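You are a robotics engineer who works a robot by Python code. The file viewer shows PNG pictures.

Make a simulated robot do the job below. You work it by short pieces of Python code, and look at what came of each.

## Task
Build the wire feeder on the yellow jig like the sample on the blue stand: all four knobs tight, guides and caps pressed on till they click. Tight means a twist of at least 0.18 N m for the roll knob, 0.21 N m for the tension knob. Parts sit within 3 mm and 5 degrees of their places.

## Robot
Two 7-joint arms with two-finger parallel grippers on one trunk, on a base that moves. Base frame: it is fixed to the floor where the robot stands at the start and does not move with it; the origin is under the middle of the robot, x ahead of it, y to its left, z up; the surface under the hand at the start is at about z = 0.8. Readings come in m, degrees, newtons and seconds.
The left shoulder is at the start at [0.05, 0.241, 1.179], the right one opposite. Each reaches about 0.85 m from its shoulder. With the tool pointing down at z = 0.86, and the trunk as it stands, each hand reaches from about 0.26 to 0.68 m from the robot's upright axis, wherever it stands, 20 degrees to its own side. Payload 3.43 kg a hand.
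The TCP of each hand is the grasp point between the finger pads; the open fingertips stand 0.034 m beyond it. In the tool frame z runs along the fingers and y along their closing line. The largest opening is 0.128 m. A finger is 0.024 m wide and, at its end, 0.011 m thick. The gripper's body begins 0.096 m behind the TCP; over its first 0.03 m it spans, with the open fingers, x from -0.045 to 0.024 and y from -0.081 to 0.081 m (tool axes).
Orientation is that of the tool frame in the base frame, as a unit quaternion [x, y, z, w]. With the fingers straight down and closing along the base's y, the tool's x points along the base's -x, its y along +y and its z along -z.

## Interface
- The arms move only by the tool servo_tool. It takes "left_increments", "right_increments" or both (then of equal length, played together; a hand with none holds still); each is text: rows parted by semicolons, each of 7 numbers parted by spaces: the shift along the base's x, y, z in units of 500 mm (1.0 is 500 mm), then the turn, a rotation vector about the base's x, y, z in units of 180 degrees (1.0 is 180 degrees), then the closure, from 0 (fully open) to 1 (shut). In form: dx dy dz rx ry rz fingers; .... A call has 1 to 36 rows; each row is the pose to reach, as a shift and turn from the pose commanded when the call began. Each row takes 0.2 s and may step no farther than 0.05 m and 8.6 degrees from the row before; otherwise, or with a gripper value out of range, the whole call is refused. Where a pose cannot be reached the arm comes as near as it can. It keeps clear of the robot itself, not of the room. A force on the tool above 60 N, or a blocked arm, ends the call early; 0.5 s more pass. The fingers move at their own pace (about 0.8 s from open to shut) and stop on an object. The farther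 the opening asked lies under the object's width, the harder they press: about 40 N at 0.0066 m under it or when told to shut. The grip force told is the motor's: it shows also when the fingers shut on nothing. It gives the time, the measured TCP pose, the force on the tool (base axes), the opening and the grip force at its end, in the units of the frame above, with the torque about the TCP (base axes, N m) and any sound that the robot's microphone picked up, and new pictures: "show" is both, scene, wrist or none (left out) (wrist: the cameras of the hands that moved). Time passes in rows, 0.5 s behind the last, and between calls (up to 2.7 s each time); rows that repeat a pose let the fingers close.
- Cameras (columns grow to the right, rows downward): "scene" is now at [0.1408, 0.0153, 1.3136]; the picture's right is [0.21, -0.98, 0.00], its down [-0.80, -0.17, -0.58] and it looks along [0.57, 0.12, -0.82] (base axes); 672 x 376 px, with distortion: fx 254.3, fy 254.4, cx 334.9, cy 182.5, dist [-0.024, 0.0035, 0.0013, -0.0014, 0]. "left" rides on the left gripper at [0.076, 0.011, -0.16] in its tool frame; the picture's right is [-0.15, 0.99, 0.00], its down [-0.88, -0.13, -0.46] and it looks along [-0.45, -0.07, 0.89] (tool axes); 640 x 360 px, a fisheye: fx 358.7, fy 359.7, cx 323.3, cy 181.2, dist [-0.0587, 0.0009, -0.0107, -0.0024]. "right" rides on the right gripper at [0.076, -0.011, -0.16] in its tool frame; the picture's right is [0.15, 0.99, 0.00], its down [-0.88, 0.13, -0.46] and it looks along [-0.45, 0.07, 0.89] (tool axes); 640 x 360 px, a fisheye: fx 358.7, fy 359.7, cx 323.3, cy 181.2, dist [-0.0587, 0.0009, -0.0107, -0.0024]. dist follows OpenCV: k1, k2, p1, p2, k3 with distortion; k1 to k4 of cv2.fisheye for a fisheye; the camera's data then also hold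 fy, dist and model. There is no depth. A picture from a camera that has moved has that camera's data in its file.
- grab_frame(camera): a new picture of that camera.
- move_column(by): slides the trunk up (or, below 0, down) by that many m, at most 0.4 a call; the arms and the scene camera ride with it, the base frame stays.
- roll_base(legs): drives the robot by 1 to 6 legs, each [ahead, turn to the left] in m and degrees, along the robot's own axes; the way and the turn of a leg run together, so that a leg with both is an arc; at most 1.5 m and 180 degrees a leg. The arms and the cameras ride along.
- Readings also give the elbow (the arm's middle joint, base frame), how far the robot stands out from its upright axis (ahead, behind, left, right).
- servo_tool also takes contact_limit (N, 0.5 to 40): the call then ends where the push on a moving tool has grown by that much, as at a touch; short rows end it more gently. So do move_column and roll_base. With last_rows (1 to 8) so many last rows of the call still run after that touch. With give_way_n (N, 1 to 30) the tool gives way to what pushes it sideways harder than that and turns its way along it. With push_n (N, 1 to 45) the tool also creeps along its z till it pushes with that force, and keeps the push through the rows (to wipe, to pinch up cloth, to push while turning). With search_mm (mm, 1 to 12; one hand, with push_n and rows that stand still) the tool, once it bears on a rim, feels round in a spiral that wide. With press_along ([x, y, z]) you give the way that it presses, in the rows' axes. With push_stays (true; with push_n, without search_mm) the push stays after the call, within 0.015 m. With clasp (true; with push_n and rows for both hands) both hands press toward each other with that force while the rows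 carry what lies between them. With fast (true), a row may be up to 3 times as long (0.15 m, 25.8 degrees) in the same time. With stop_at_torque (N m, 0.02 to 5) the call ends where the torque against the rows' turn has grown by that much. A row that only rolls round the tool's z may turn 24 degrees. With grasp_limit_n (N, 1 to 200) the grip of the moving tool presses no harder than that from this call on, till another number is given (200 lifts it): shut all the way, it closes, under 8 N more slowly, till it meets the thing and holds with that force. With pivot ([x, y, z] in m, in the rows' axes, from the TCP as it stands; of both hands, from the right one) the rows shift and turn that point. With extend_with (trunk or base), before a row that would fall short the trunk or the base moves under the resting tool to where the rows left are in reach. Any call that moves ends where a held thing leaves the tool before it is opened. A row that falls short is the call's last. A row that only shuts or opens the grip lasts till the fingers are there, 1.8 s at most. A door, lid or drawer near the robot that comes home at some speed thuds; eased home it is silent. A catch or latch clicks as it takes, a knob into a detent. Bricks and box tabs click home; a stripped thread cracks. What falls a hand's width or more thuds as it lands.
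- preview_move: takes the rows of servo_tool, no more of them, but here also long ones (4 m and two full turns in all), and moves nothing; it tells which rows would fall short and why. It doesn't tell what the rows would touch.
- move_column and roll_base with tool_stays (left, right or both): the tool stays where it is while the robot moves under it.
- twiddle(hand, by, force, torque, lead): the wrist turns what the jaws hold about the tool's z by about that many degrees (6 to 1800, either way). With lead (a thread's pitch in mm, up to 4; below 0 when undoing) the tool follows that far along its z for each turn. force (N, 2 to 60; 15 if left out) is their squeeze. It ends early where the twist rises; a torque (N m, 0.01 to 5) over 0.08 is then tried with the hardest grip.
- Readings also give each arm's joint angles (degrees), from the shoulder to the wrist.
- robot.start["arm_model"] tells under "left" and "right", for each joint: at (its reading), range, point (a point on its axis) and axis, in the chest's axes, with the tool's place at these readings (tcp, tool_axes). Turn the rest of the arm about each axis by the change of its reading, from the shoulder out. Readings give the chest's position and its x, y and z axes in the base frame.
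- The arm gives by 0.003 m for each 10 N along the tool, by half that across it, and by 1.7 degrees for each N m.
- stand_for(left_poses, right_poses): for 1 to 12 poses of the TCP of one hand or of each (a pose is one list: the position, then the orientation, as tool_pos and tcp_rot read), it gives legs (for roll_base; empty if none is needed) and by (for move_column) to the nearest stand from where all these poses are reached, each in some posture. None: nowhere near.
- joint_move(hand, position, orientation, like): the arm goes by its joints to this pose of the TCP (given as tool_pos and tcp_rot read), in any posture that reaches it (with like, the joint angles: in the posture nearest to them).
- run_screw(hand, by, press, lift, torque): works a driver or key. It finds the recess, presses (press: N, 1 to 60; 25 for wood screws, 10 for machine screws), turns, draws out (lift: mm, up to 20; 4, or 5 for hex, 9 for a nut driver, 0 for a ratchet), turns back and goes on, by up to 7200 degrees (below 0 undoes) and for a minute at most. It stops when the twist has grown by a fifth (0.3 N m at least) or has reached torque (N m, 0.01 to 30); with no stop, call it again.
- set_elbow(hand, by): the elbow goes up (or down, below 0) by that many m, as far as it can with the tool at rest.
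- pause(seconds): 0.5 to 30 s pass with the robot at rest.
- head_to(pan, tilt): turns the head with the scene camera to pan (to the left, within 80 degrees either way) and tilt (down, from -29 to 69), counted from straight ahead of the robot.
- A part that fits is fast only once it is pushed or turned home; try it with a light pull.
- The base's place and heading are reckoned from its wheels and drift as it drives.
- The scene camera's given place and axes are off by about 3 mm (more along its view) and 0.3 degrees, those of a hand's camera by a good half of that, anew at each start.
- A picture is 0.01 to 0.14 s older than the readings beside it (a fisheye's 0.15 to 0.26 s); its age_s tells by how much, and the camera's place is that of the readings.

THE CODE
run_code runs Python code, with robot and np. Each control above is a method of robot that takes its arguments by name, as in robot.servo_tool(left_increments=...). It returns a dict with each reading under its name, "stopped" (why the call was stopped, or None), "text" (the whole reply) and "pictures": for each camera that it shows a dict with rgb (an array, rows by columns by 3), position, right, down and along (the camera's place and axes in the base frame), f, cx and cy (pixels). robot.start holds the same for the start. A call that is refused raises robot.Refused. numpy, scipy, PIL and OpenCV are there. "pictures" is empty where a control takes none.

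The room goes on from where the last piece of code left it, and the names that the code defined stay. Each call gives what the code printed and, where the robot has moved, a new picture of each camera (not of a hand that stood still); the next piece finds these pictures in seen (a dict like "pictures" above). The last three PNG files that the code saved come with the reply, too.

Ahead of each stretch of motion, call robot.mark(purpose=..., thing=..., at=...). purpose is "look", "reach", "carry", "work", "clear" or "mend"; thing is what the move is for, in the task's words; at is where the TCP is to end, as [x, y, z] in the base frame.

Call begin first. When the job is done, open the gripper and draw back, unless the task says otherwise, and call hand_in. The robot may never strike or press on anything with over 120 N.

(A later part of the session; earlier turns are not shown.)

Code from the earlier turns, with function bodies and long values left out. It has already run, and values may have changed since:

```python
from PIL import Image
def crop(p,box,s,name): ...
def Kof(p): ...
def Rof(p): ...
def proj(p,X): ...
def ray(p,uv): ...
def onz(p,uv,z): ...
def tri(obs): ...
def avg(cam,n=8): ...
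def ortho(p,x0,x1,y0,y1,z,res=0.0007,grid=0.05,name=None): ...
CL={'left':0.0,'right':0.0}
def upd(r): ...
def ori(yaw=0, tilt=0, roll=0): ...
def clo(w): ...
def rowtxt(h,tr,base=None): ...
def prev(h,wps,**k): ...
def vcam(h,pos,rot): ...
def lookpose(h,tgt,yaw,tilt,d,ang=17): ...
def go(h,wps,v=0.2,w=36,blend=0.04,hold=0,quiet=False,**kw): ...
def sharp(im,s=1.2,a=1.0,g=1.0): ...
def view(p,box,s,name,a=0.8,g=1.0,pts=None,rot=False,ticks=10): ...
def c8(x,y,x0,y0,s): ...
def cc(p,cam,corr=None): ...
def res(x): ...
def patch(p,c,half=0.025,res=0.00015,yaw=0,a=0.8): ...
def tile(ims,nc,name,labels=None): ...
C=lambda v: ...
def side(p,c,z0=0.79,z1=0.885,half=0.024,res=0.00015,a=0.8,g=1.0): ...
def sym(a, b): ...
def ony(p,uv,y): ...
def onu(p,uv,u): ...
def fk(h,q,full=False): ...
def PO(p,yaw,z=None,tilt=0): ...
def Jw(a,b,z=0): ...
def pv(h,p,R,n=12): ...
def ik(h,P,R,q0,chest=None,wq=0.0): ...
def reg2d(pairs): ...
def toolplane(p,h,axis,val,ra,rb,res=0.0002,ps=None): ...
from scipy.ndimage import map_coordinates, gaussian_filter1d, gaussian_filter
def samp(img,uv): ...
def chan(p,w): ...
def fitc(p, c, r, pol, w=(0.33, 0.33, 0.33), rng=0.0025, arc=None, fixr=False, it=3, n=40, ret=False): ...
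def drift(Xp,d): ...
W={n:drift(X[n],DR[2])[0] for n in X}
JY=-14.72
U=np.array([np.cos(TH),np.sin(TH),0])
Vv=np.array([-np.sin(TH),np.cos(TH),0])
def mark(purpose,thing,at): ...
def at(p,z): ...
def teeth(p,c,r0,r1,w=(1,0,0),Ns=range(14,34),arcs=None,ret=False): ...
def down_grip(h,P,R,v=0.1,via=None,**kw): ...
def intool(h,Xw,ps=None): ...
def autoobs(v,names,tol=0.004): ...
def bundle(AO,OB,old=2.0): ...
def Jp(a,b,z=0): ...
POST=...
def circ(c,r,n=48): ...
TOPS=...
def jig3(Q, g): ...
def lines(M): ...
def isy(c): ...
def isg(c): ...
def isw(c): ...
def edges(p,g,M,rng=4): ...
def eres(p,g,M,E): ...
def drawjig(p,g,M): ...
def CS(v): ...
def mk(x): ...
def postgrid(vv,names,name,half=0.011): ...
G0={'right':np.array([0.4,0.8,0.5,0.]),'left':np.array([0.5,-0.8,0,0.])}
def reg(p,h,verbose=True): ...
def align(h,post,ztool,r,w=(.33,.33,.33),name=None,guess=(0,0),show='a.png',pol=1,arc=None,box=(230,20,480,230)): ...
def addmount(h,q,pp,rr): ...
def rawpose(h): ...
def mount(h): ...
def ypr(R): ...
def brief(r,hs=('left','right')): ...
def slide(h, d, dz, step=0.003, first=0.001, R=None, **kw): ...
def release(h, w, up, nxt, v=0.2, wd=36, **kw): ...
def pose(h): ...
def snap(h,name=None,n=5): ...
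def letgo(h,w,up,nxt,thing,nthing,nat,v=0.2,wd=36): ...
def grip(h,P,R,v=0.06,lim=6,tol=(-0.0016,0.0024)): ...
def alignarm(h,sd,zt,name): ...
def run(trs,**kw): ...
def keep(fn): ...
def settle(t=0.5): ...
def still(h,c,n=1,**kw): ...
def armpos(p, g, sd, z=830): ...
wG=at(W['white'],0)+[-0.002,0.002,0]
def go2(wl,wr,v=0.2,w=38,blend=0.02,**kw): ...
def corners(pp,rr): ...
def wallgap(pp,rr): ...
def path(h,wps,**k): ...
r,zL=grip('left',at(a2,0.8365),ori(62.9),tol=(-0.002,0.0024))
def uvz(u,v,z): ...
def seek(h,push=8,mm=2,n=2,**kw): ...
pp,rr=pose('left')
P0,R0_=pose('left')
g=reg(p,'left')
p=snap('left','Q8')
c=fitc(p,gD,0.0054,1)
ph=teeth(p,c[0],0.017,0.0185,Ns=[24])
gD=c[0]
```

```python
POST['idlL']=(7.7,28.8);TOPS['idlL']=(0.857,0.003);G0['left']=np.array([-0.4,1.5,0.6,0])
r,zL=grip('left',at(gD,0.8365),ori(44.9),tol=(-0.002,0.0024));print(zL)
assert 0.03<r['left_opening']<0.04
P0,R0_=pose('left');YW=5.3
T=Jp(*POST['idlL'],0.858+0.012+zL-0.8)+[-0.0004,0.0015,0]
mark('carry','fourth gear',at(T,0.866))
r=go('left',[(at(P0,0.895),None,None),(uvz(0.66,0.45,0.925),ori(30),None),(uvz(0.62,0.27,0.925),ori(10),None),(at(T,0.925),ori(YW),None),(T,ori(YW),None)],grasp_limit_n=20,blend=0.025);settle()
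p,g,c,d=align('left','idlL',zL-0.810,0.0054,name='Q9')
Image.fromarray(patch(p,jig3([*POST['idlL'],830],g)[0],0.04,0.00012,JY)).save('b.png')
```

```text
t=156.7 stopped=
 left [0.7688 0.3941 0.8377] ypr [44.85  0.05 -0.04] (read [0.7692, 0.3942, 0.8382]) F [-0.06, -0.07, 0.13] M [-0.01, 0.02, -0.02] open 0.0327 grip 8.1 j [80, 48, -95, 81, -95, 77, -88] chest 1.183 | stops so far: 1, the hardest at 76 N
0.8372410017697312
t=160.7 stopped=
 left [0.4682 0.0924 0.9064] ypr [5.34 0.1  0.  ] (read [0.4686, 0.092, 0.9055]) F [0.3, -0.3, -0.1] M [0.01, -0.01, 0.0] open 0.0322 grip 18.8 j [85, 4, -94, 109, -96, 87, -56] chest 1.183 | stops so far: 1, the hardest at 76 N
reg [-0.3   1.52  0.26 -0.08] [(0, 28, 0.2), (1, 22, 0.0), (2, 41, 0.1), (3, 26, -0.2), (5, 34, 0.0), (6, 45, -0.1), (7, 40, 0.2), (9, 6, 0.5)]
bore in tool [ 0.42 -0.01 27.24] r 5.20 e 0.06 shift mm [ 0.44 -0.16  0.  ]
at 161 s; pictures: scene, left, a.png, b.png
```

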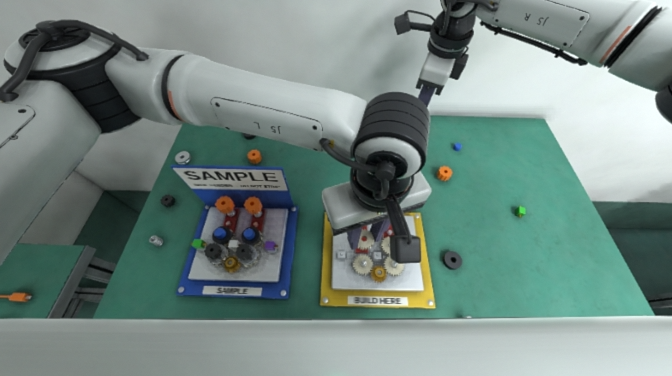

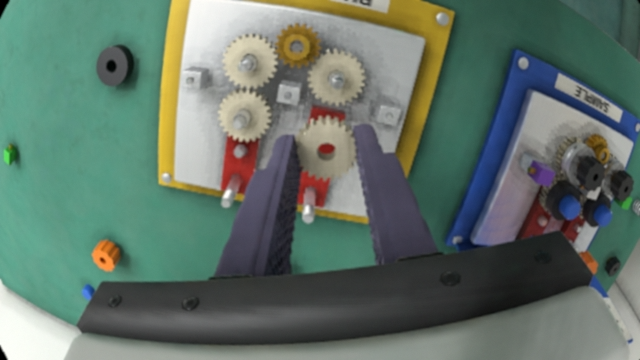

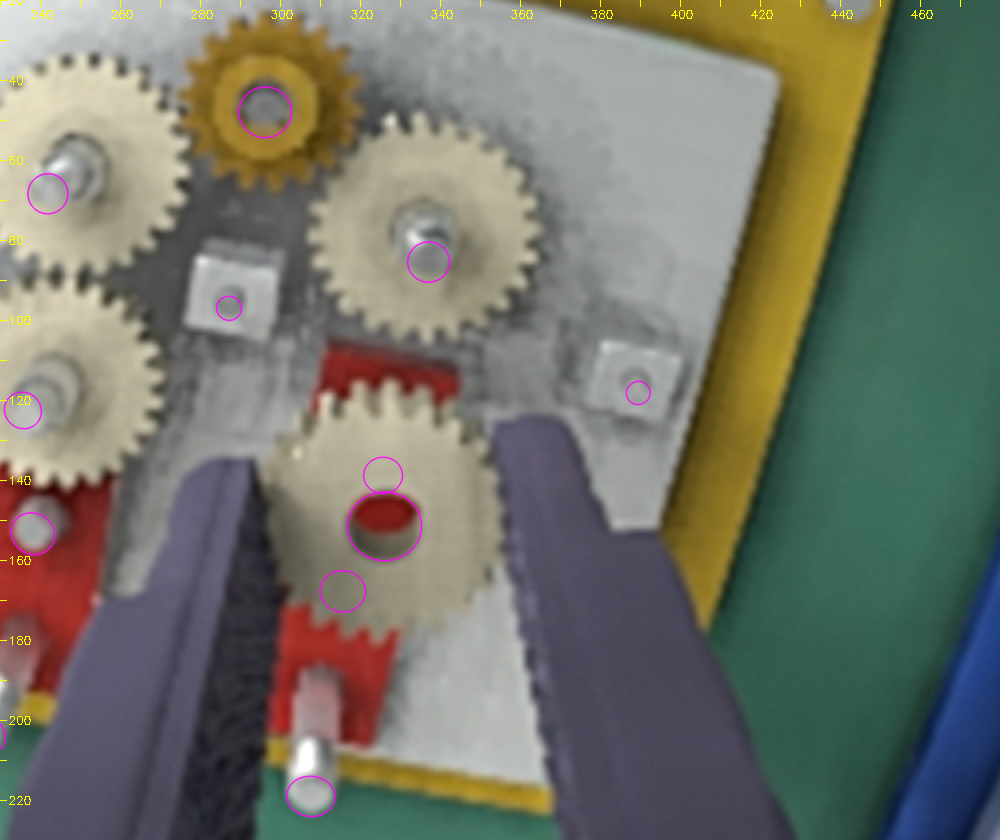

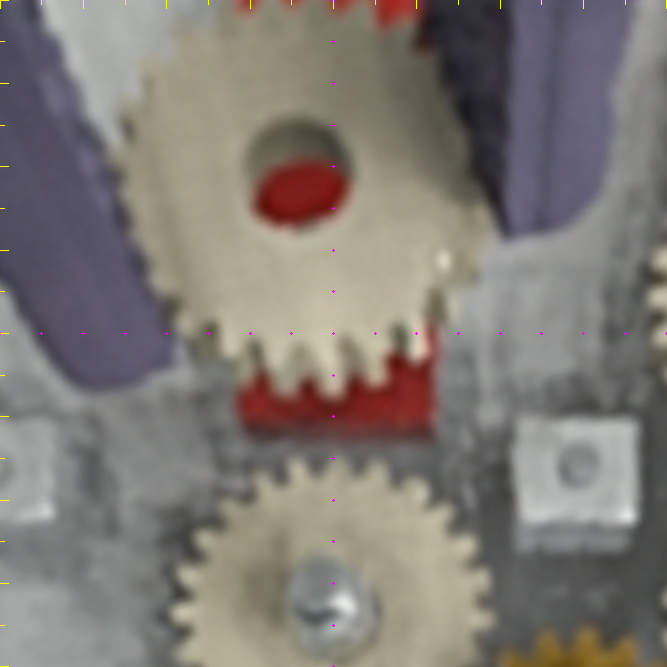

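```python
POST['idlL']=(7.7,28.4)
P0,_=pose('left')
r=slide('left',d-Vv*0.0004,P0[2]-(zL+0.026),step=0.003,first=0.002,contact_limit=4)
zs=pose('left')[0][2]-(zL-0.8);print('seat',zs)
if zs>0.8335:
    mark('work','fourth gear',at(P0,zL+0.03));r=seek('left',8,1.5);print('seat',pose('left')[0][2]-(zL-0.8))
```

```text
t=164.9 stopped=stopped in row 15 (left hand): the force on the tool changed by as much as was asked; the commanded pose now l
 left [0.4698 0.092  0.8671] ypr [ 5.38  0.2  -0.08] (read [0.4699, 0.0919, 0.867]) F [-0.3, 1.1, 1.8] M [-0.03, -0.02, 0.0] open 0.0322 grip 18.6 j [82, 4, -98, 108, -100, 84, -56] chest 1.183 | stops so far: 1, the hardest at 76 N
seat 0.829907766057638
at 165 s; pictures: scene, left
```

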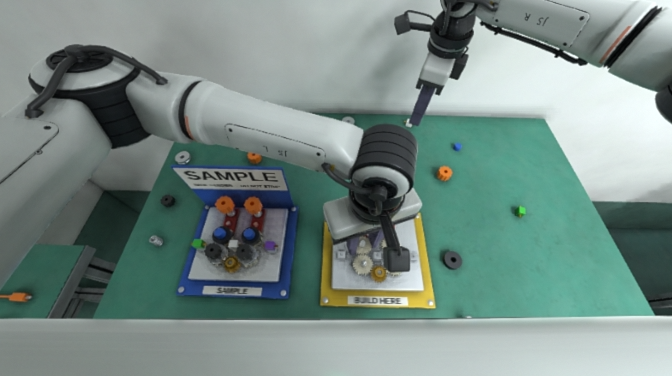

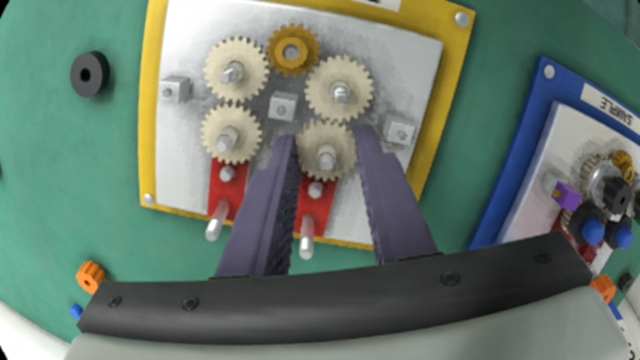

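```python
def block(p,c,yaw,w,z=0.818,verbose=True,sides=(0,1,2,3)):
    # top face of a guide: centre and heading of its long side; edges by colour channel w
    c=at(c,z);im=chan(p,w)
    for it in range(3):
        a=np.array([np.cos(np.radians(yaw)),np.sin(np.radians(yaw)),0]);b=np.array([-a[1],a[0],0]);s=np.linspace(-0.0025,0.0025,51)
        def scan(o,n):
            I=samp(im,proj(p,c+o+s[:,None]*n));G=-np.gradient(gaussian_filter1d(I,2,mode='nearest'));return s[G.argmax()]
        ts=np.linspace(-0.0055,0.0055,7)
        e1=np.array([scan(a*t+b*0.0065,b) for t in ts]);e2=np.array([scan(a*t-b*0.0065,-b) for t in ts])
        f1=np.median([scan(b*t+a*0.008,a) for t in(-0.0045,-0.004,0.004,0.0045)]);f2=np.median([scan(b*t-a*0.008,-a) for t in(-0.0045,-0.004,0.004,0.0045)])
        c=c+b*(np.median(e1)-np.median(e2))/2+a*(f1-f2)/2;yaw+=np.degrees(np.polyfit(ts,(e1-e2)/2,1)[0])
    if verbose:print('block',c,round(yaw,1),'size %.1f x %.1f'%(16+1000*(f1+f2),13+1000*(np.median(e1)+np.median(e2))))
    return c,yaw
wG,wy=block(C('P21'),wG+[0,0,0],52.7,(.4,.2,.4))
RT=ori(-127.3,0,12);zt=RT.apply([0,0,1])
def tiltpose(c,R,zc=0.812,back=0.0294): return at(c,zc)-R.apply([0,0,back])
TG=tiltpose(wG,RT);print(TG,wallgap(TG,RT),TG+RT.apply([0,-0.025,0.034]))
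PL,RL=pose('left');d2=W['droll2']
wl=[(at(PL,0.92),RL,None),(uvz(0.62,0.27,0.925),ori(10),0.052),(uvz(0.66,0.47,0.92),ori(10),None),(at(d2,0.905),ori(10),None),(at(d2,0.870),None,None)]
wr=[(TG+[0,0,0.06]-0.01*U,RT,0.028),(TG+[0,0,0.035],RT,None)]
prev('right',wr+[(TG,RT,None)])
mark('clear','fourth gear',at(PL,0.92));r=still('left',clo(0.041))
mark('reach','white guide (right hand) and drive roll (left hand)',TG)
r=go2(wl,wr,v=0.18);settle()
p=snap('right','P22');wG,wy=block(p,wG,wy,(.4,.2,.4));print(wallgap(*pose('right')))
Image.fromarray(patch(p,wG,0.02,0.00006,wy)).save('b.png')
p=snap('left','Q10');print(fitc(p,at(d2,0.812),0.0175,-1,(1,0,0),rng=0.002,arc=(-80,100)),fitc(p,at(d2,0.812),0.0054,1))
Image.fromarray(patch(p,at(d2,0.812),0.025,0.00008)).save('a.png')
```

```text
block [ 0.7754 -0.1386  0.818 ] 56.6 size 16.2 x 14.2
[ 0.7705 -0.1349  0.8408] 0.0065262049428140845 [ 0.7567 -0.1244  0.8023]
every row is in reach
t=165.6 stopped=
 left [0.4697 0.0919 0.8672] ypr [ 5.38  0.2  -0.08] (read [0.4694, 0.0909, 0.8675]) F [0.14, 0.01, 0.29] M [-0.03, 0.01, -0.01] open 0.0413 grip 0.0 j [82, 4, -98, 107, -100, 84, -56] chest 1.183 | stops so far: 1, the hardest at 76 N
t=170.4 stopped=
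 left [0.7962 0.4589 0.8698] ypr [9.96 0.01 0.05] (read [0.7959, 0.4581, 0.8695]) F [0.3, -0.2, 0.3] M [-0.02, -0.02, -0.01] open 0.0524 grip 0.1 j [82, 52, -92, 75, -93, 81, -134]
 right [ 0.7703 -0.1346  0.876 ] ypr [-127.15    0.     12.03] (read [0.7694, -0.1339, 0.8757]) F [0.3, 0.1, -0.7] M [-0.04, -0.01, -0.04] open 0.0285 grip 0.0 j [85, 22, -97, 56, -100, 74, -29] chest 1.187 | stops so far: 1, the hardest at 76 N
block [ 0.776  -0.1392  0.818 ] 60.0 size 15.9 x 15.8
0.006998665120759084
(array([0.797 , 0.4613, 0.812 ]), np.float64(0.017259042909696265), np.float64(0.06279267812682335)) (array([0.7965, 0.4612, 0.812 ]), np.float64(0.005262551543707789), np.float64(0.09811171240714484))
at 171 s; pictures: scene, right, left, b.png, a.png
```

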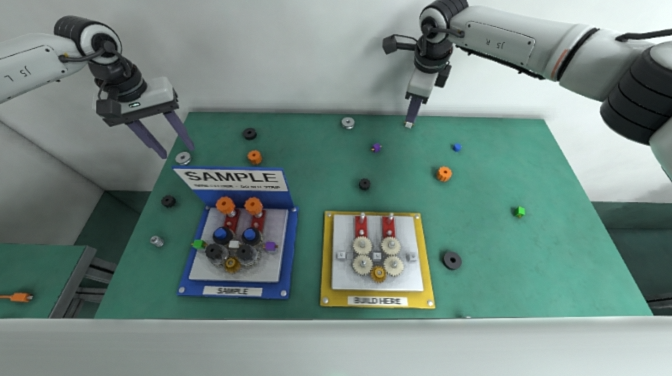

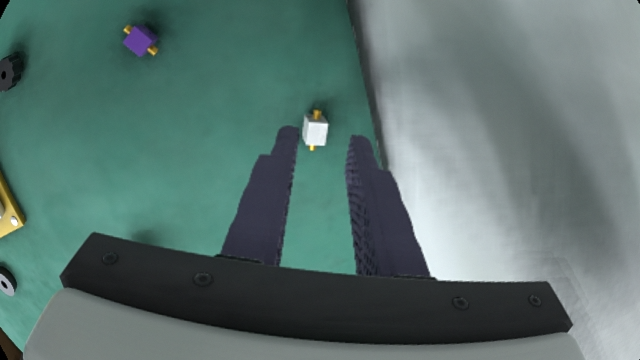

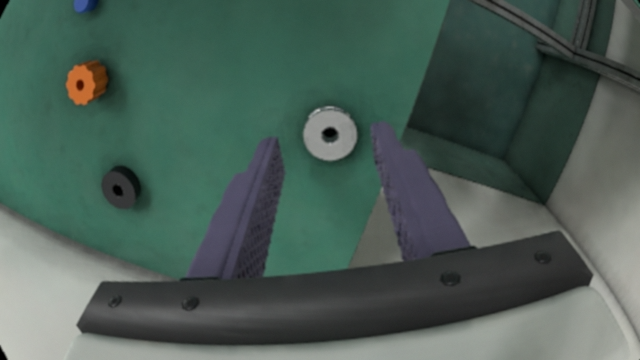

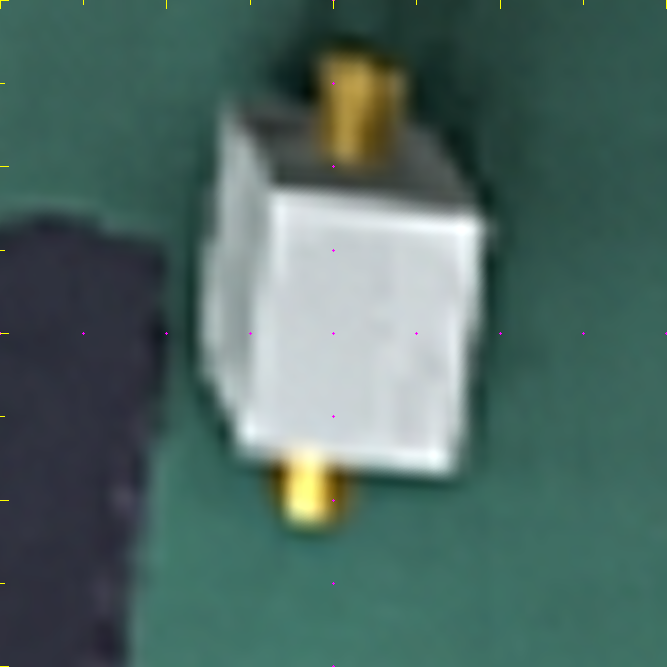

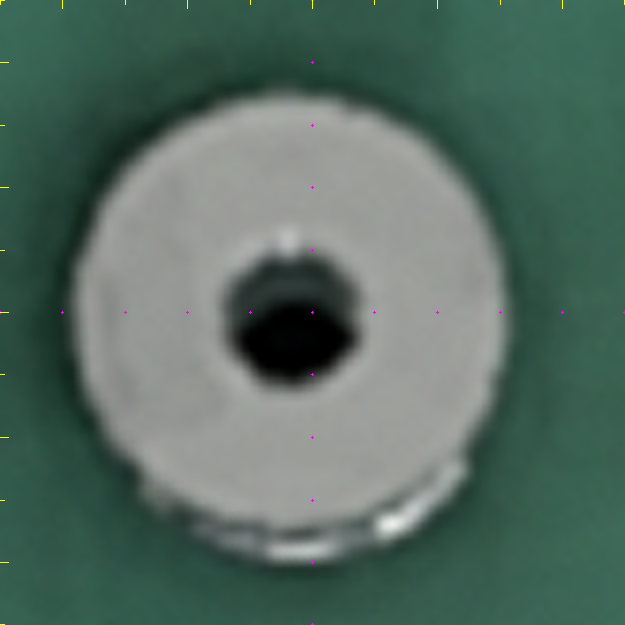

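```python
d2=at((fitc(p,at(d2,0.812),0.0175,-1,(1,0,0),rng=0.002,arc=(-80,100))[0]+fitc(p,at(d2,0.812),0.0054,1)[0])/2,0.812)
wG=np.array([0.7776,-0.1400,0.818]);RT=ori(-126.3,0,13.5);TG=tiltpose(wG,RT,0.8125,0.029);print(TG,wallgap(TG,RT),TG+RT.apply([0,-0.025,0.034]))
r=go('right',[(TG,RT,None)],v=0.05,contact_limit=6)
assert not r['stopped']
r=still('right',1.0,grasp_limit_n=6)
settle();p=snap('right','P23');view(p,(270,90,380,200),8,'a.png')
```

```text
[ 0.7721 -0.136   0.8407] 0.007415051742252876 [ 0.7589 -0.1263  0.8018]
t=173.0 stopped=
 right [ 0.7717 -0.1356  0.84  ] ypr [-126.42    0.02   13.48] (read [0.7704, -0.1345, 0.8399]) F [-0.7, -0.2, 0.1] M [-0.02, -0.02, 0.03] open 0.0285 grip 0.1 j [82, 21, -98, 55, -102, 69, -28] chest 1.187 | stops so far: 1, the hardest at 76 N
t=175.1 stopped=
 right [ 0.7717 -0.1355  0.8402] ypr [-126.42    0.02   13.48] (read [0.7716, -0.1354, 0.8417]) F [-0.29, 0.17, 0.72] M [-0.04, 0.01, 0.01] open 0.0124 grip 8.2 j [82, 21, -98, 55, -102, 70, -28] chest 1.187 | stops so far: 1, the hardest at 76 N
at 176 s; pictures: scene, right, a.png
```

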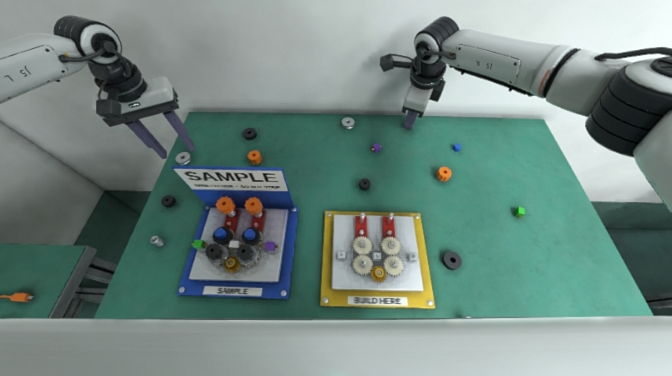

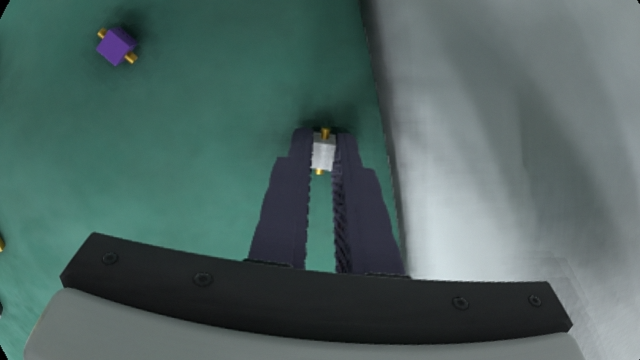

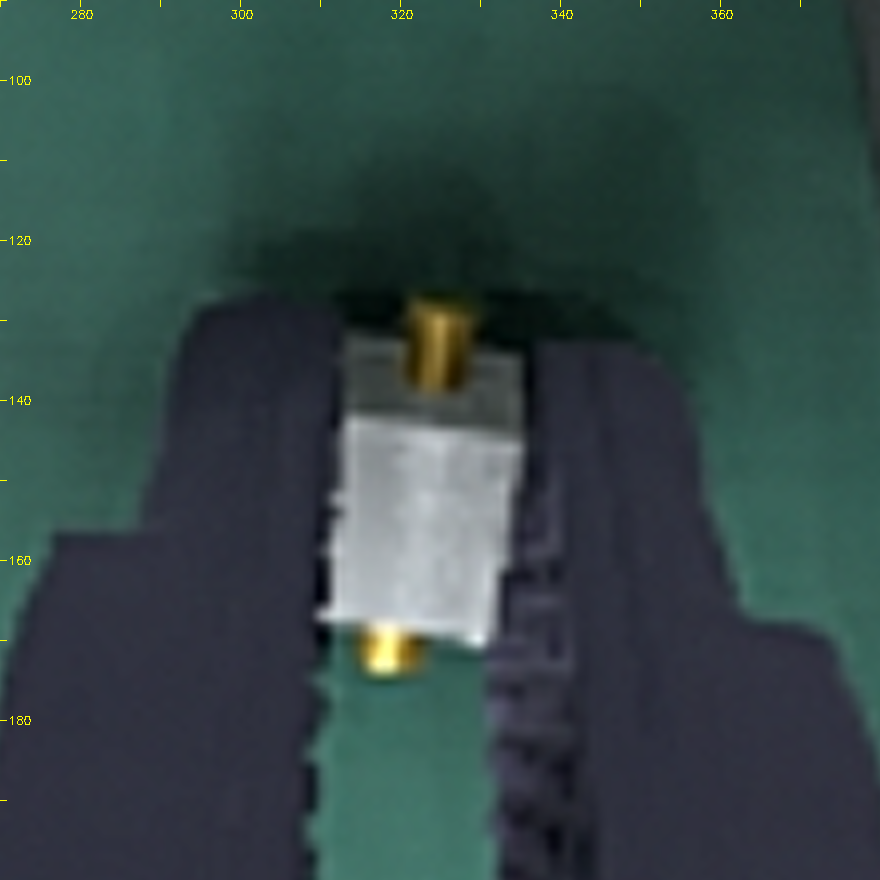

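```python
P0,R0_=pose('right');YW=JY-90
T=Jp(*POST['gC'],0.897)+[0.0004,0.001,0]
mark('carry','white guide',at(T,0.878))
r=go('right',[(at(P0,0.88)-0.006*U,None,None),(at(P0,0.915)-0.06*U+0.02*Vv,ori(-122,0,8),None),(at(T,0.925),ori(YW),None),(T,ori(YW),None)],grasp_limit_n=30,blend=0.02);settle()
p=snap('right','P24');g=reg(p,'right')
def toolpatch(p,h,z,half=0.02,res=0.00006):
    pp,rr=p['pose'];return patch(p,pp+rr.apply([0,0,z]),half,res,ypr(rr)[0])
Image.fromarray(np.hstack([toolpatch(p,'right',0.023),toolpatch(p,'right',0.041)])).save('b.png')
view(p,(250,60,420,220),6,'a.png',pts=[proj(p,circ(jig3([*POST[n],z*1000],g)[0],r_)) for n,(z,r_) in TOPS.items()])
```

```text
t=178.8 stopped=
 right [0.4446 0.068  0.8972] ypr [-104.79    0.03   -0.02] (read [0.4438, 0.0681, 0.8981]) F [0.6, 0.2, 0.7] M [-0.01, 0.01, 0.01] open 0.0120 grip 28.4 j [86, 29, -99, 132, -100, 84, 15] chest 1.188 | stops so far: 1, the hardest at 76 N
reg [0.01 1.04 1.2  0.1 ] [(0, 47, 0.8), (1, 43, -0.0), (2, 14, -0.2), (3, 24, -0.2), (4, 53, 0.0), (5, 60, 0.2), (6, 22, -0.1), (7, 3, 0.1), (8, 31, -0.2), (9, 31, 0.5), (10, 4, -0.5), (11, 4, 0.2)]
at 179 s; pictures: scene, right, b.png, a.png
```

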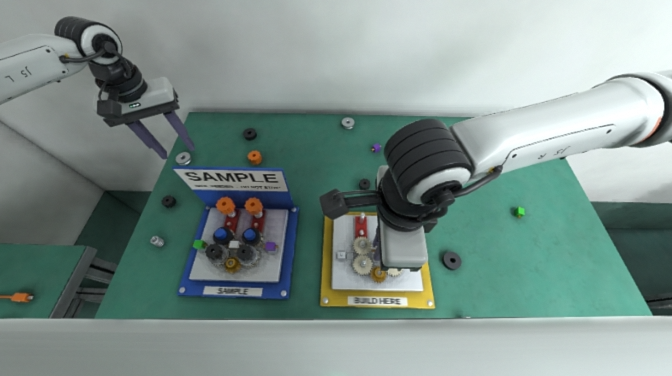

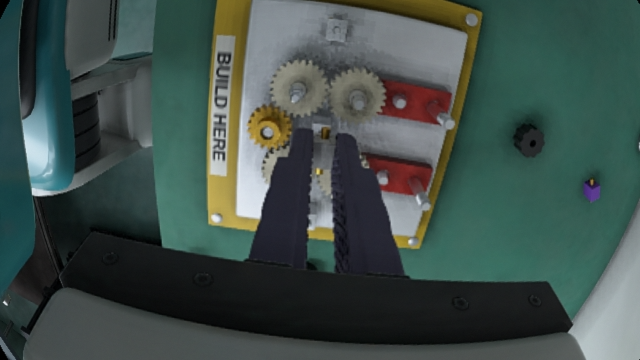

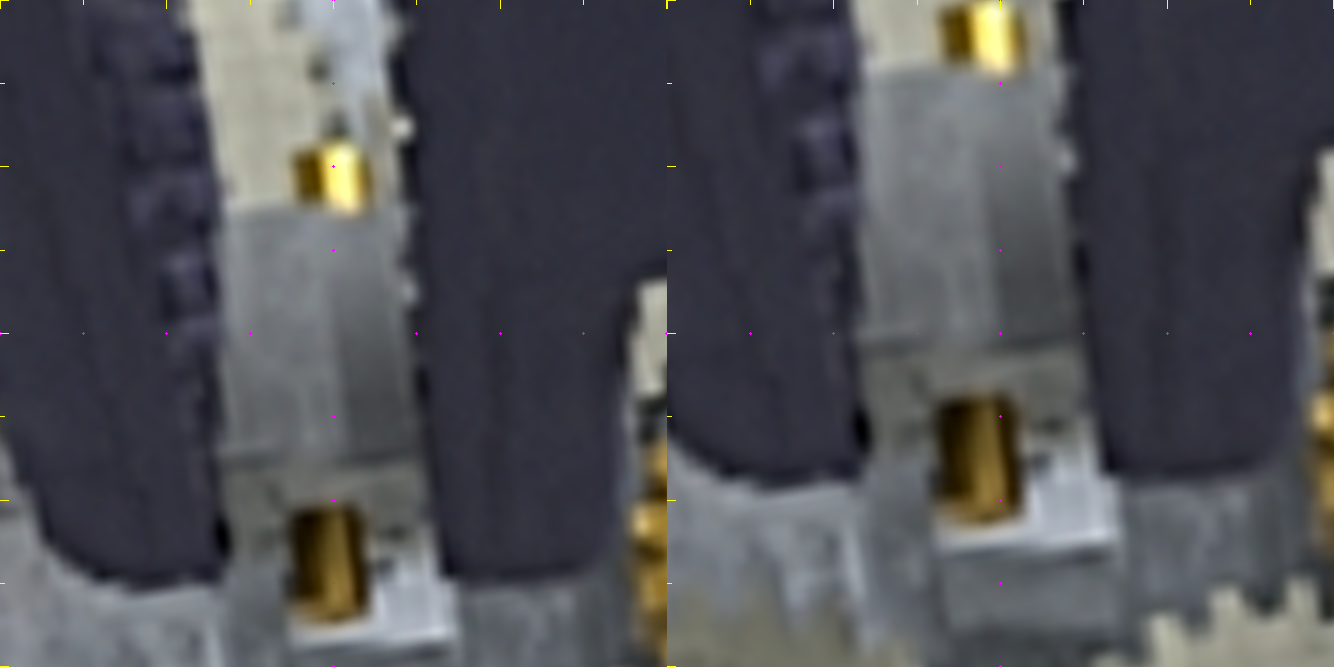

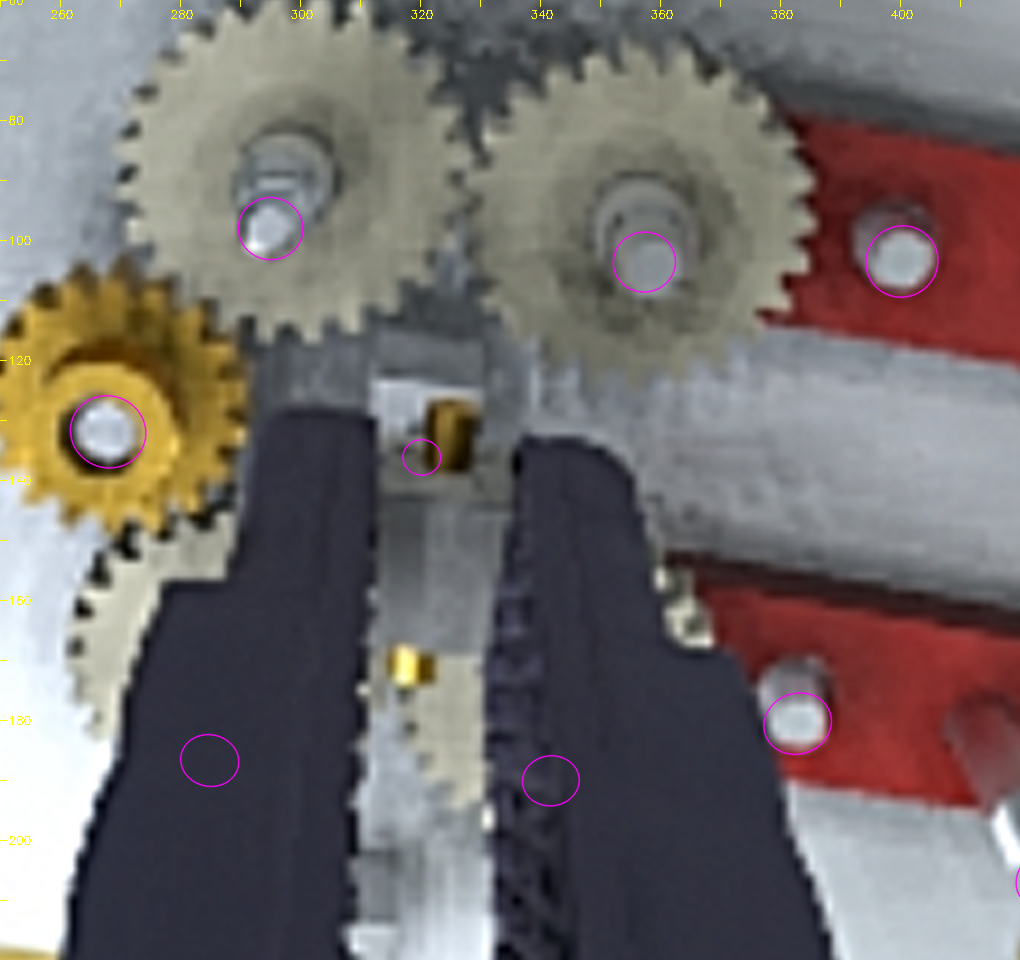

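```python
pp,rr=pose('right');c=pp+rr.apply([0.0001,0.0007,0.023]);d=jig3([*POST['gC'],0],g)[0]-c;d[2]=0;print(d*1000)
r=slide('right',d,pp[2]-0.874,step=0.002,first=0.002,contact_limit=3)
settle();p=snap('right','P25');g=reg(p,'right');pp,rr=pose('right');print('bottom',pp[2]-0.041,(jig3([*POST['gC'],0],g)[0]-(pp+rr.apply([0.0001,0.0007,0.023])))[:2]*1000)
view(p,(270,90,380,200),8,'a.png')
```

```text
[-1.1774  0.4782  0.    ]
t=182.2 stopped=stopped in row 12 (right hand): the force on the tool changed by as much as was asked; the commanded pose now 
 right [0.4434 0.069  0.8784] ypr [-104.88    0.08   -0.13] (read [0.4437, 0.0698, 0.8787]) F [1.2, -1.0, -0.8] M [0.01, 0.05, 0.0] open 0.0120 grip 27.7 j [84, 29, -101, 131, -103, 83, 15] chest 1.188 | heard: snap | stops so far: 1, the hardest at 76 N
reg [-0.1   1.43  1.16  0.01] [(0, 47, 0.9), (1, 39, -0.0), (2, 13, -0.2), (3, 24, -0.2), (4, 52, -0.0), (5, 54, 0.2), (6, 21, -0.1), (7, 4, 0.0), (8, 31, -0.1), (9, 31, 0.7), (10, 4, -0.6), (11, 4, 0.3)]
bottom 0.8373845316563712 [-0.0927 -0.1925]
at 183 s; pictures: scene, right, a.png
```

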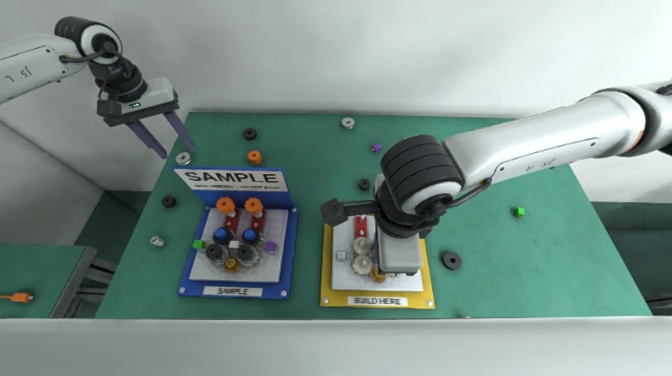

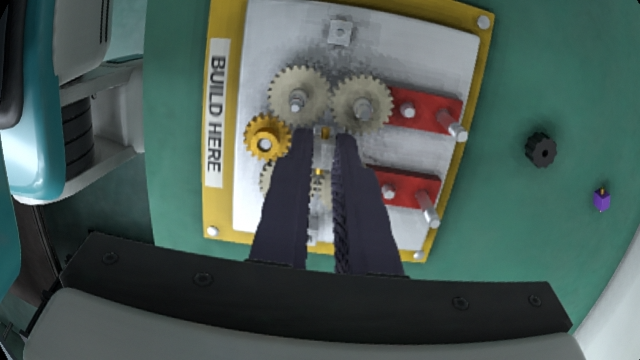

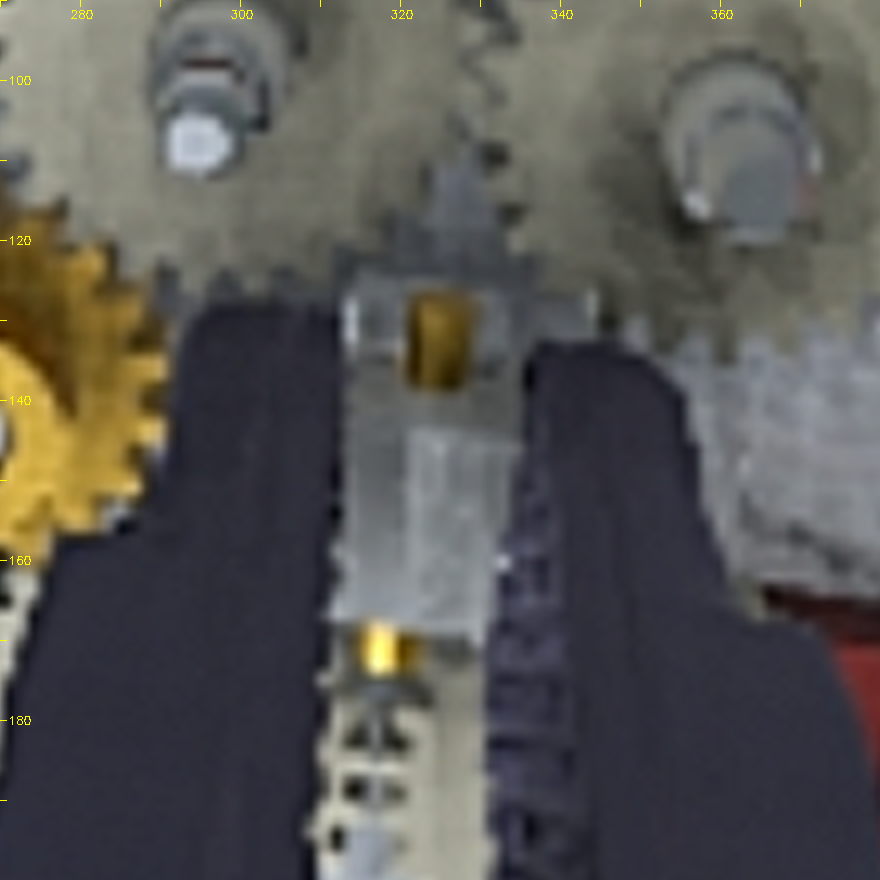

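```python
def rel(h,rows,**kw):
    r=upd(robot.servo_tool(**{h+'_increments':'; '.join('%.6f %.6f %.6f 0 0 %.6f %.4f'%(a[0]/0.5,a[1]/0.5,a[2]/0.5,(a[3] if len(a)>3 else 0)/180,CL[h]) for a in rows)},**kw));brief(r,(h,));return r
def presspull(h,thing,F=12,pull=0.0016):
    mark('work',thing,pose(h)[0])
    r1=rel(h,[(0,0,-0.001*k) for k in range(1,8)],contact_limit=F)
    r2=rel(h,[(0,0,0.0006*k) for k in range(1,7)],contact_limit=4)
    return r1,r2
r1,r2=presspull('right','white guide')
p=snap('right');view(p,(270,90,380,200),6,'a.png')
```

```text
t=184.6 stopped=stopped in row 7 (right hand): the force on the tool changed by as much as was asked; the commanded pose now l
 right [0.4435 0.069  0.8784] ypr [-104.87    0.08   -0.12] (read [0.4437, 0.0698, 0.8787]) F [0.4, -0.1, 0.0] M [0.04, 0.07, 0.01] open 0.0120 grip 28.3 j [84, 29, -101, 131, -103, 83, 15] chest 1.188 | stops so far: 1, the hardest at 76 N
t=186.1 stopped=stopped in row 5 (right hand): the force on the tool changed by as much as was asked; the commanded pose now l
 right [0.4435 0.069  0.8784] ypr [-104.88    0.08   -0.13] (read [0.4437, 0.0698, 0.8787]) F [0.5, -0.1, -1.0] M [0.04, 0.05, 0.01] open 0.0120 grip 28.0 j [84, 29, -101, 131, -103, 83, 15] chest 1.188 | stops so far: 1, the hardest at 76 N
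at 186 s; pictures: scene, a.png
```

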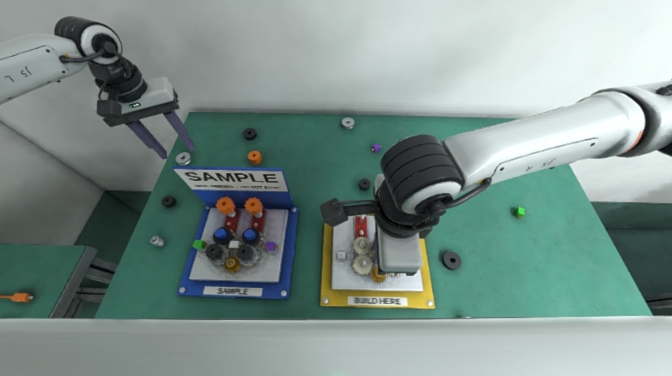

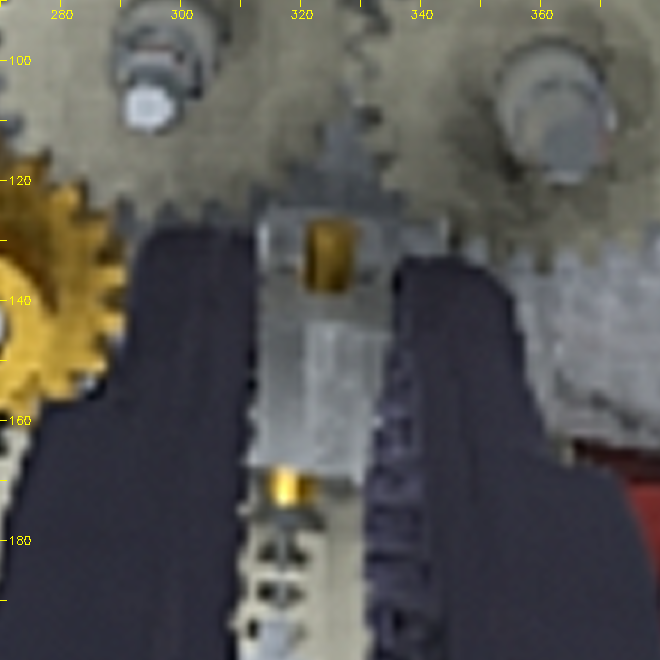

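```python
def clear(c,th,off,w,obs,op=3):
    a=np.array([np.cos(np.radians(th)),np.sin(np.radians(th))]);b=np.array([-a[1],a[0]]);m=99
    for (x,y,r) in obs:
        d=np.array([x,y])-c;ra=abs(d@a);la=d@b-off
        dr=max(w/2-ra,ra-(w/2+11+op),0);dl=max(abs(la)-12,0);m=min(m,np.hypot(dr,dl)-r)
    return m
guide=[(x,y,0) for x in np.linspace(-16,-4,7) for y in np.linspace(-7.5,7.5,7)]+[(-10,y,2.3) for y in np.linspace(-12,12,9)]
obs=guide+[(8,28,5),(8,-28,5),(-42.9,0,8),(-27.8,28,17.5)]
best=sorted([(round(clear(np.array([-27.8,-28]),th,o,34.6,obs),1),th,o) for th in range(-90,90,2) for o in(-6,-5,-4,-3,0,3,5,6)],reverse=True);print(best[:3],[[b for b in best if b[2]==o][0] for o in(-5,-4,-3,0)])
obs=guide+[(8,28,17),(-42.9,0,8),(-27.8,28,17.5),(-27.8,-28,17.5),(62.2,-28,4)]
best=sorted([(round(clear(np.array([8,-28]),th,o,34,obs),1),th,o) for th in range(0,180,2) for o in(0,)],reverse=True);print(best[:12])
# drive roll 1 reach
d1=W['droll1'];sh=np.array([0.185,-0.036,0]);print(np.degrees(np.arctan2(*(d1-sh)[[1,0]])),np.linalg.norm((d1-sh)[:2]))
for tilt in(0,5,8,11):
    R=ori(5,tilt);Pq=at(d1,0.804)-R.apply([0,0,0.034]);print(tilt,wallgap(Pq,R),pv('right',Pq,R)[:200])
```

```text
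[(np.float64(4.5), -26, -6), (np.float64(3.7), -24, -6), (np.float64(3.6), -28, -6)] [(np.float64(3.5), -26, -5), (np.float64(2.5), -26, -4), (np.float64(1.5), -26, -3), (np.float64(-0.5), 2, 0)]
[(np.float64(5.3), 72, 0), (np.float64(5.2), 74, 0), (np.float64(4.7), 70, 0), (np.float64(4.6), 76, 0), (np.float64(4.0), 78, 0), (np.float64(4.0), 68, 0), (np.float64(3.4), 80, 0), (np.float64(3.3), 66, 0), (np.float64(2.7), 82, 0), (np.float64(2.7), 64, 0), (np.float64(2.1), 84, 0), (np.float64(2.1), 62, 0)]
5.46547717145164 0.6399625733997991
0 0.004077663771426487 right hand would fall short: row 11, 12 (row 11: the arm is stretched; short by 0.029 m and 8.0 degrees; no clear posture reaches the last pose from here; it does with the base 0.1 m ahead and 0.0 to 
5 0.015250707108604544 right hand would fall short: row 11, 12 (row 11: joint 4, 7 at its end (1 is at the shoulder); short by 0.006 m and 1.0 degrees; no clear posture reaches the last pose from here; it does with the base
8 0.02209119560088657 every row is in reach
11 0.029011319386743284 every row is in reach
at 186 s; pictures: scene
```

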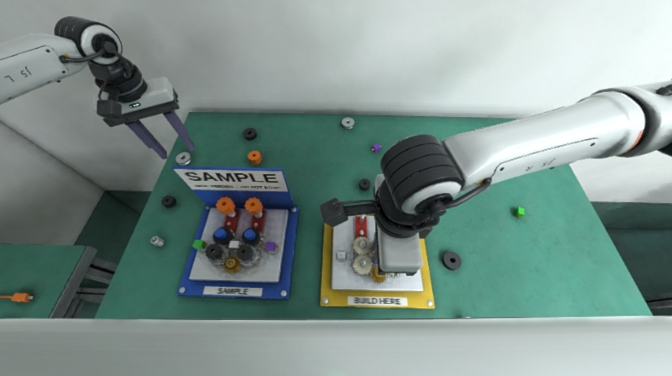

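```python
P0,R0_=pose('right');mark('clear','white guide',at(P0,0.925));r=still('right',clo(0.019))
R9=ori(5,9)
def offpose(c,R,ztip,xoff): return at(c,ztip)-R.apply([xoff,0,0.034])   # the tip edge meets the part's axis at height ztip
T1=offpose(d1,R9,0.803,0.006);print(T1,T1+R9.apply([0.012,0,0.034]))
mark('reach','drive roll',T1)
wp=[(at(P0,0.925),R0_,None),(at(P0,0.93)+0.10*U,ori(-70,3),0.052),(T1+[-0.02,0,0.07],R9,None),(T1+[0,0,0.035],R9,None)]
prev('right',wp+[(T1,R9,None)],w=40)
r=go('right',wp,w=40,blend=0.02);settle()
p=snap('right','P26');a=fitc(p,at(d1,0.812),0.0175,-1,(1,0,0),rng=0.002,arc=(-80,100));b=fitc(p,at(d1,0.812),0.0054,1);print(a,b)
Image.fromarray(patch(p,at(d1,0.812),0.025,0.00008)).save('a.png')
```

```text
t=186.9 stopped=
 right [0.4435 0.069  0.8784] ypr [-104.88    0.08   -0.13] (read [0.4438, 0.0697, 0.8788]) F [0.04, -0.19, -0.24] M [-0.01, 0.0, 0.01] open 0.0189 grip 0.1 j [84, 29, -101, 131, -103, 83, 15] chest 1.188 | stops so far: 1, the hardest at 76 N
[0.8227 0.025  0.8375] [0.8161 0.0244 0.8021]
right hand would fall short: row 20 (row 20: joint 7 at its end (1 is at the shoulder); short by 0.006 m and 0.0 degrees; the last pose is in reach with the trunk moved by -0.05 m; with extend_with the robot looks for a place from which the rows are in reach)
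t=191.2 stopped=
 right [0.8225 0.025  0.8733] ypr [ 5.05 -9.06  0.1 ] (read [0.8227, 0.0258, 0.8738]) F [-0.2, 0.7, -1.0] M [-0.01, 0.01, -0.01] open 0.0522 grip 0.0 j [82, -10, -93, 17, -92, 73, -170] chest 1.188 | stops so far: 1, the hardest at 76 N
(array([0.8191, 0.0257, 0.812 ]), np.float64(0.017319680200725232), np.float64(0.11093602357007251)) (array([0.8187, 0.0256, 0.812 ]), np.float64(0.0054846988983026455), np.float64(0.1635349275771355))
at 192 s; pictures: scene, right, a.png
```

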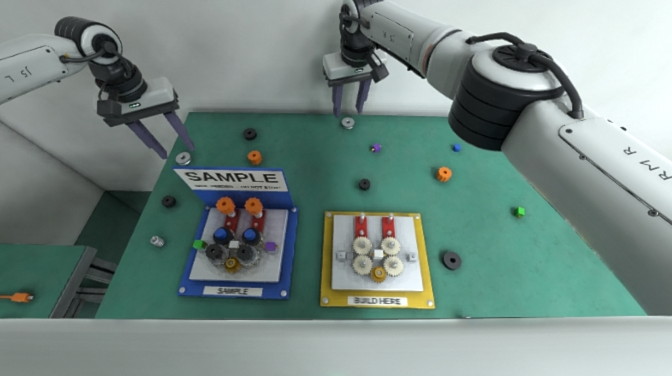

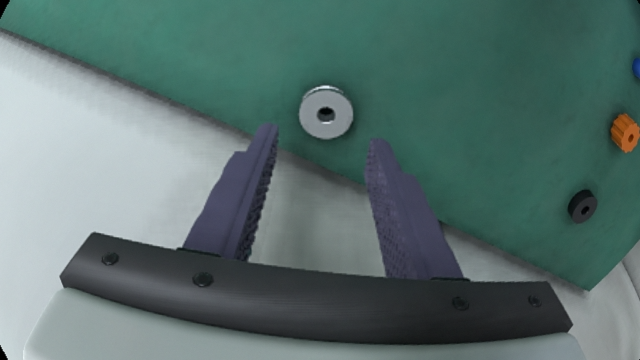

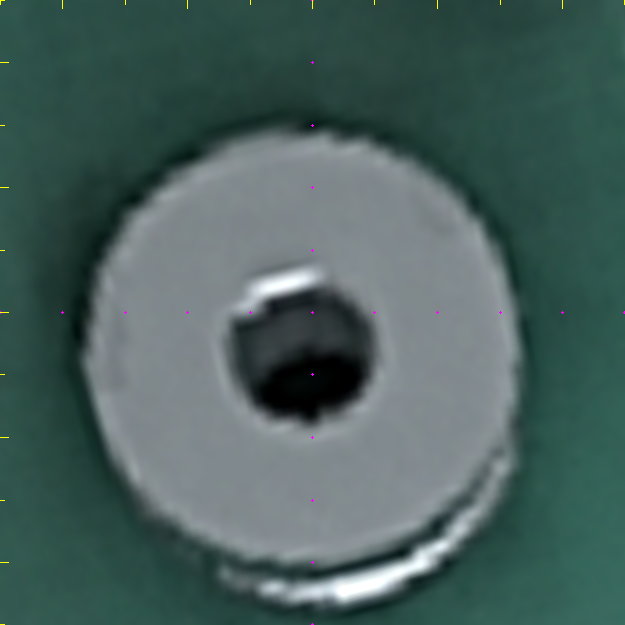

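```python
d1=a[0];R10=ori(0,10);T1=offpose(d1,R10,0.8032,0.006);print(T1+R10.apply([0.012,0,0.034]))
t=pv('right',T1,R10,5);print(t);assert t.startswith('every')
r,zA=grip('right',T1,R10,v=0.05,tol=(-0.002,0.0024));print(zA)
assert 0.028<r['right_opening']<0.04
settle();p=snap('right','P27');c=fitc(p,d1,0.0054,1);print(c);pp,rr=pose('right')
HT=rr.inv().apply(at(c[0],0.812)-at(pp,zA));print(HT)   # top centre of the roll in the tool frame
RP=ori(-130.7,10)
def place(post,R,HT,ztop,g=None): return jig3([*POST[post],0],G0['right'] if g is None else g)[0]*[1,1,0]+[0,0,ztop]-R.apply(HT)
T=place('drvR',RP,HT,0.8625+0.006+0.012)
mark('carry','drive roll',place('drvR',RP,HT,0.852))
wp=[(at(pp,0.89)-0.015*U,None,None),(at(pp,0.93)-0.08*U,ori(-15,10),None),(at(T,0.932),RP,None),(T,RP,None)]
prev('right',wp+[(place('drvR',RP,HT,0.85),RP,None)],w=40)
r=go('right',wp,grasp_limit_n=20,blend=0.02,w=40);settle()
def align2(h,post,HT,r,w=(.33,.33,.33),name=None,pol=1,arc=None,box=(230,20,480,230)):
    p=snap(h,name);g=reg(p,h);pp,rr=pose(h)
    c,rad,e=fitc(p,pp+rr.apply(HT),r,pol,w,rng=0.0017,arc=arc,it=4)
    d=jig3([*POST[post],0],g)[0]-c;d[2]=0
    print('bore in tool',(intool(h,c)*1000).round(2),'was',(HT*1000).round(2),'r %.2f e %.2f'%(rad*1000,e),'shift mm',(d*1000).round(2))
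    view(p,box,4,'a.png',pts=[proj(p,circ(c,rad))]+[proj(p,circ(jig3([*POST[n],z*1000],g)[0],r_)) for n,(z,r_) in TOPS.items()])
    return p,g,c,d
p,g,c,d=align2('right','drvR',HT,0.0054,name='P28')
```

```text
[0.8132 0.0257 0.8022]
every row is in reach
t=195.4 stopped=
 right [0.8193 0.0248 0.8374] ypr [ 0.11 -9.94 -0.06] (read [0.8194, 0.0245, 0.837]) F [0.08, 0.06, -0.06] M [-0.02, 0.03, 0.02] open 0.0341 grip 4.8 j [79, -10, -94, 17, -94, 69, -165] chest 1.188 | stops so far: 1, the hardest at 76 N
0.8374993173128379
(array([0.8191, 0.0254, 0.812 ]), np.float64(0.005440570705156464), np.float64(0.2349743172011504))
[0.0046 0.0007 0.0251]
every row is in reach
t=200.4 stopped=
 right [0.4197 0.046  0.9062] ypr [-130.74  -10.05   -0.  ] (read [0.42, 0.046, 0.9063]) F [-0.7, 0.0, -0.8] M [0.02, -0.01, 0.02] open 0.0338 grip 18.1 j [88, 27, -99, 131, -92, 91, 42] chest 1.191 | stops so far: 1, the hardest at 76 N
reg [-0.2   0.14  1.24 -0.01] [(0, 33, 0.8), (1, 29, -0.0), (2, 34, 0.1), (4, 32, 0.1), (5, 34, 0.0), (6, 42, 0.1), (8, 29, -0.3), (9, 29, 0.7), (11, 4, 0.1)]
bore in tool [ 4.16  0.61 25.16] was [ 4.58  0.72 25.08] r 5.92 e 0.11 shift mm [-0.5  -0.47  0.  ]
at 201 s; pictures: scene, right, a.png
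```

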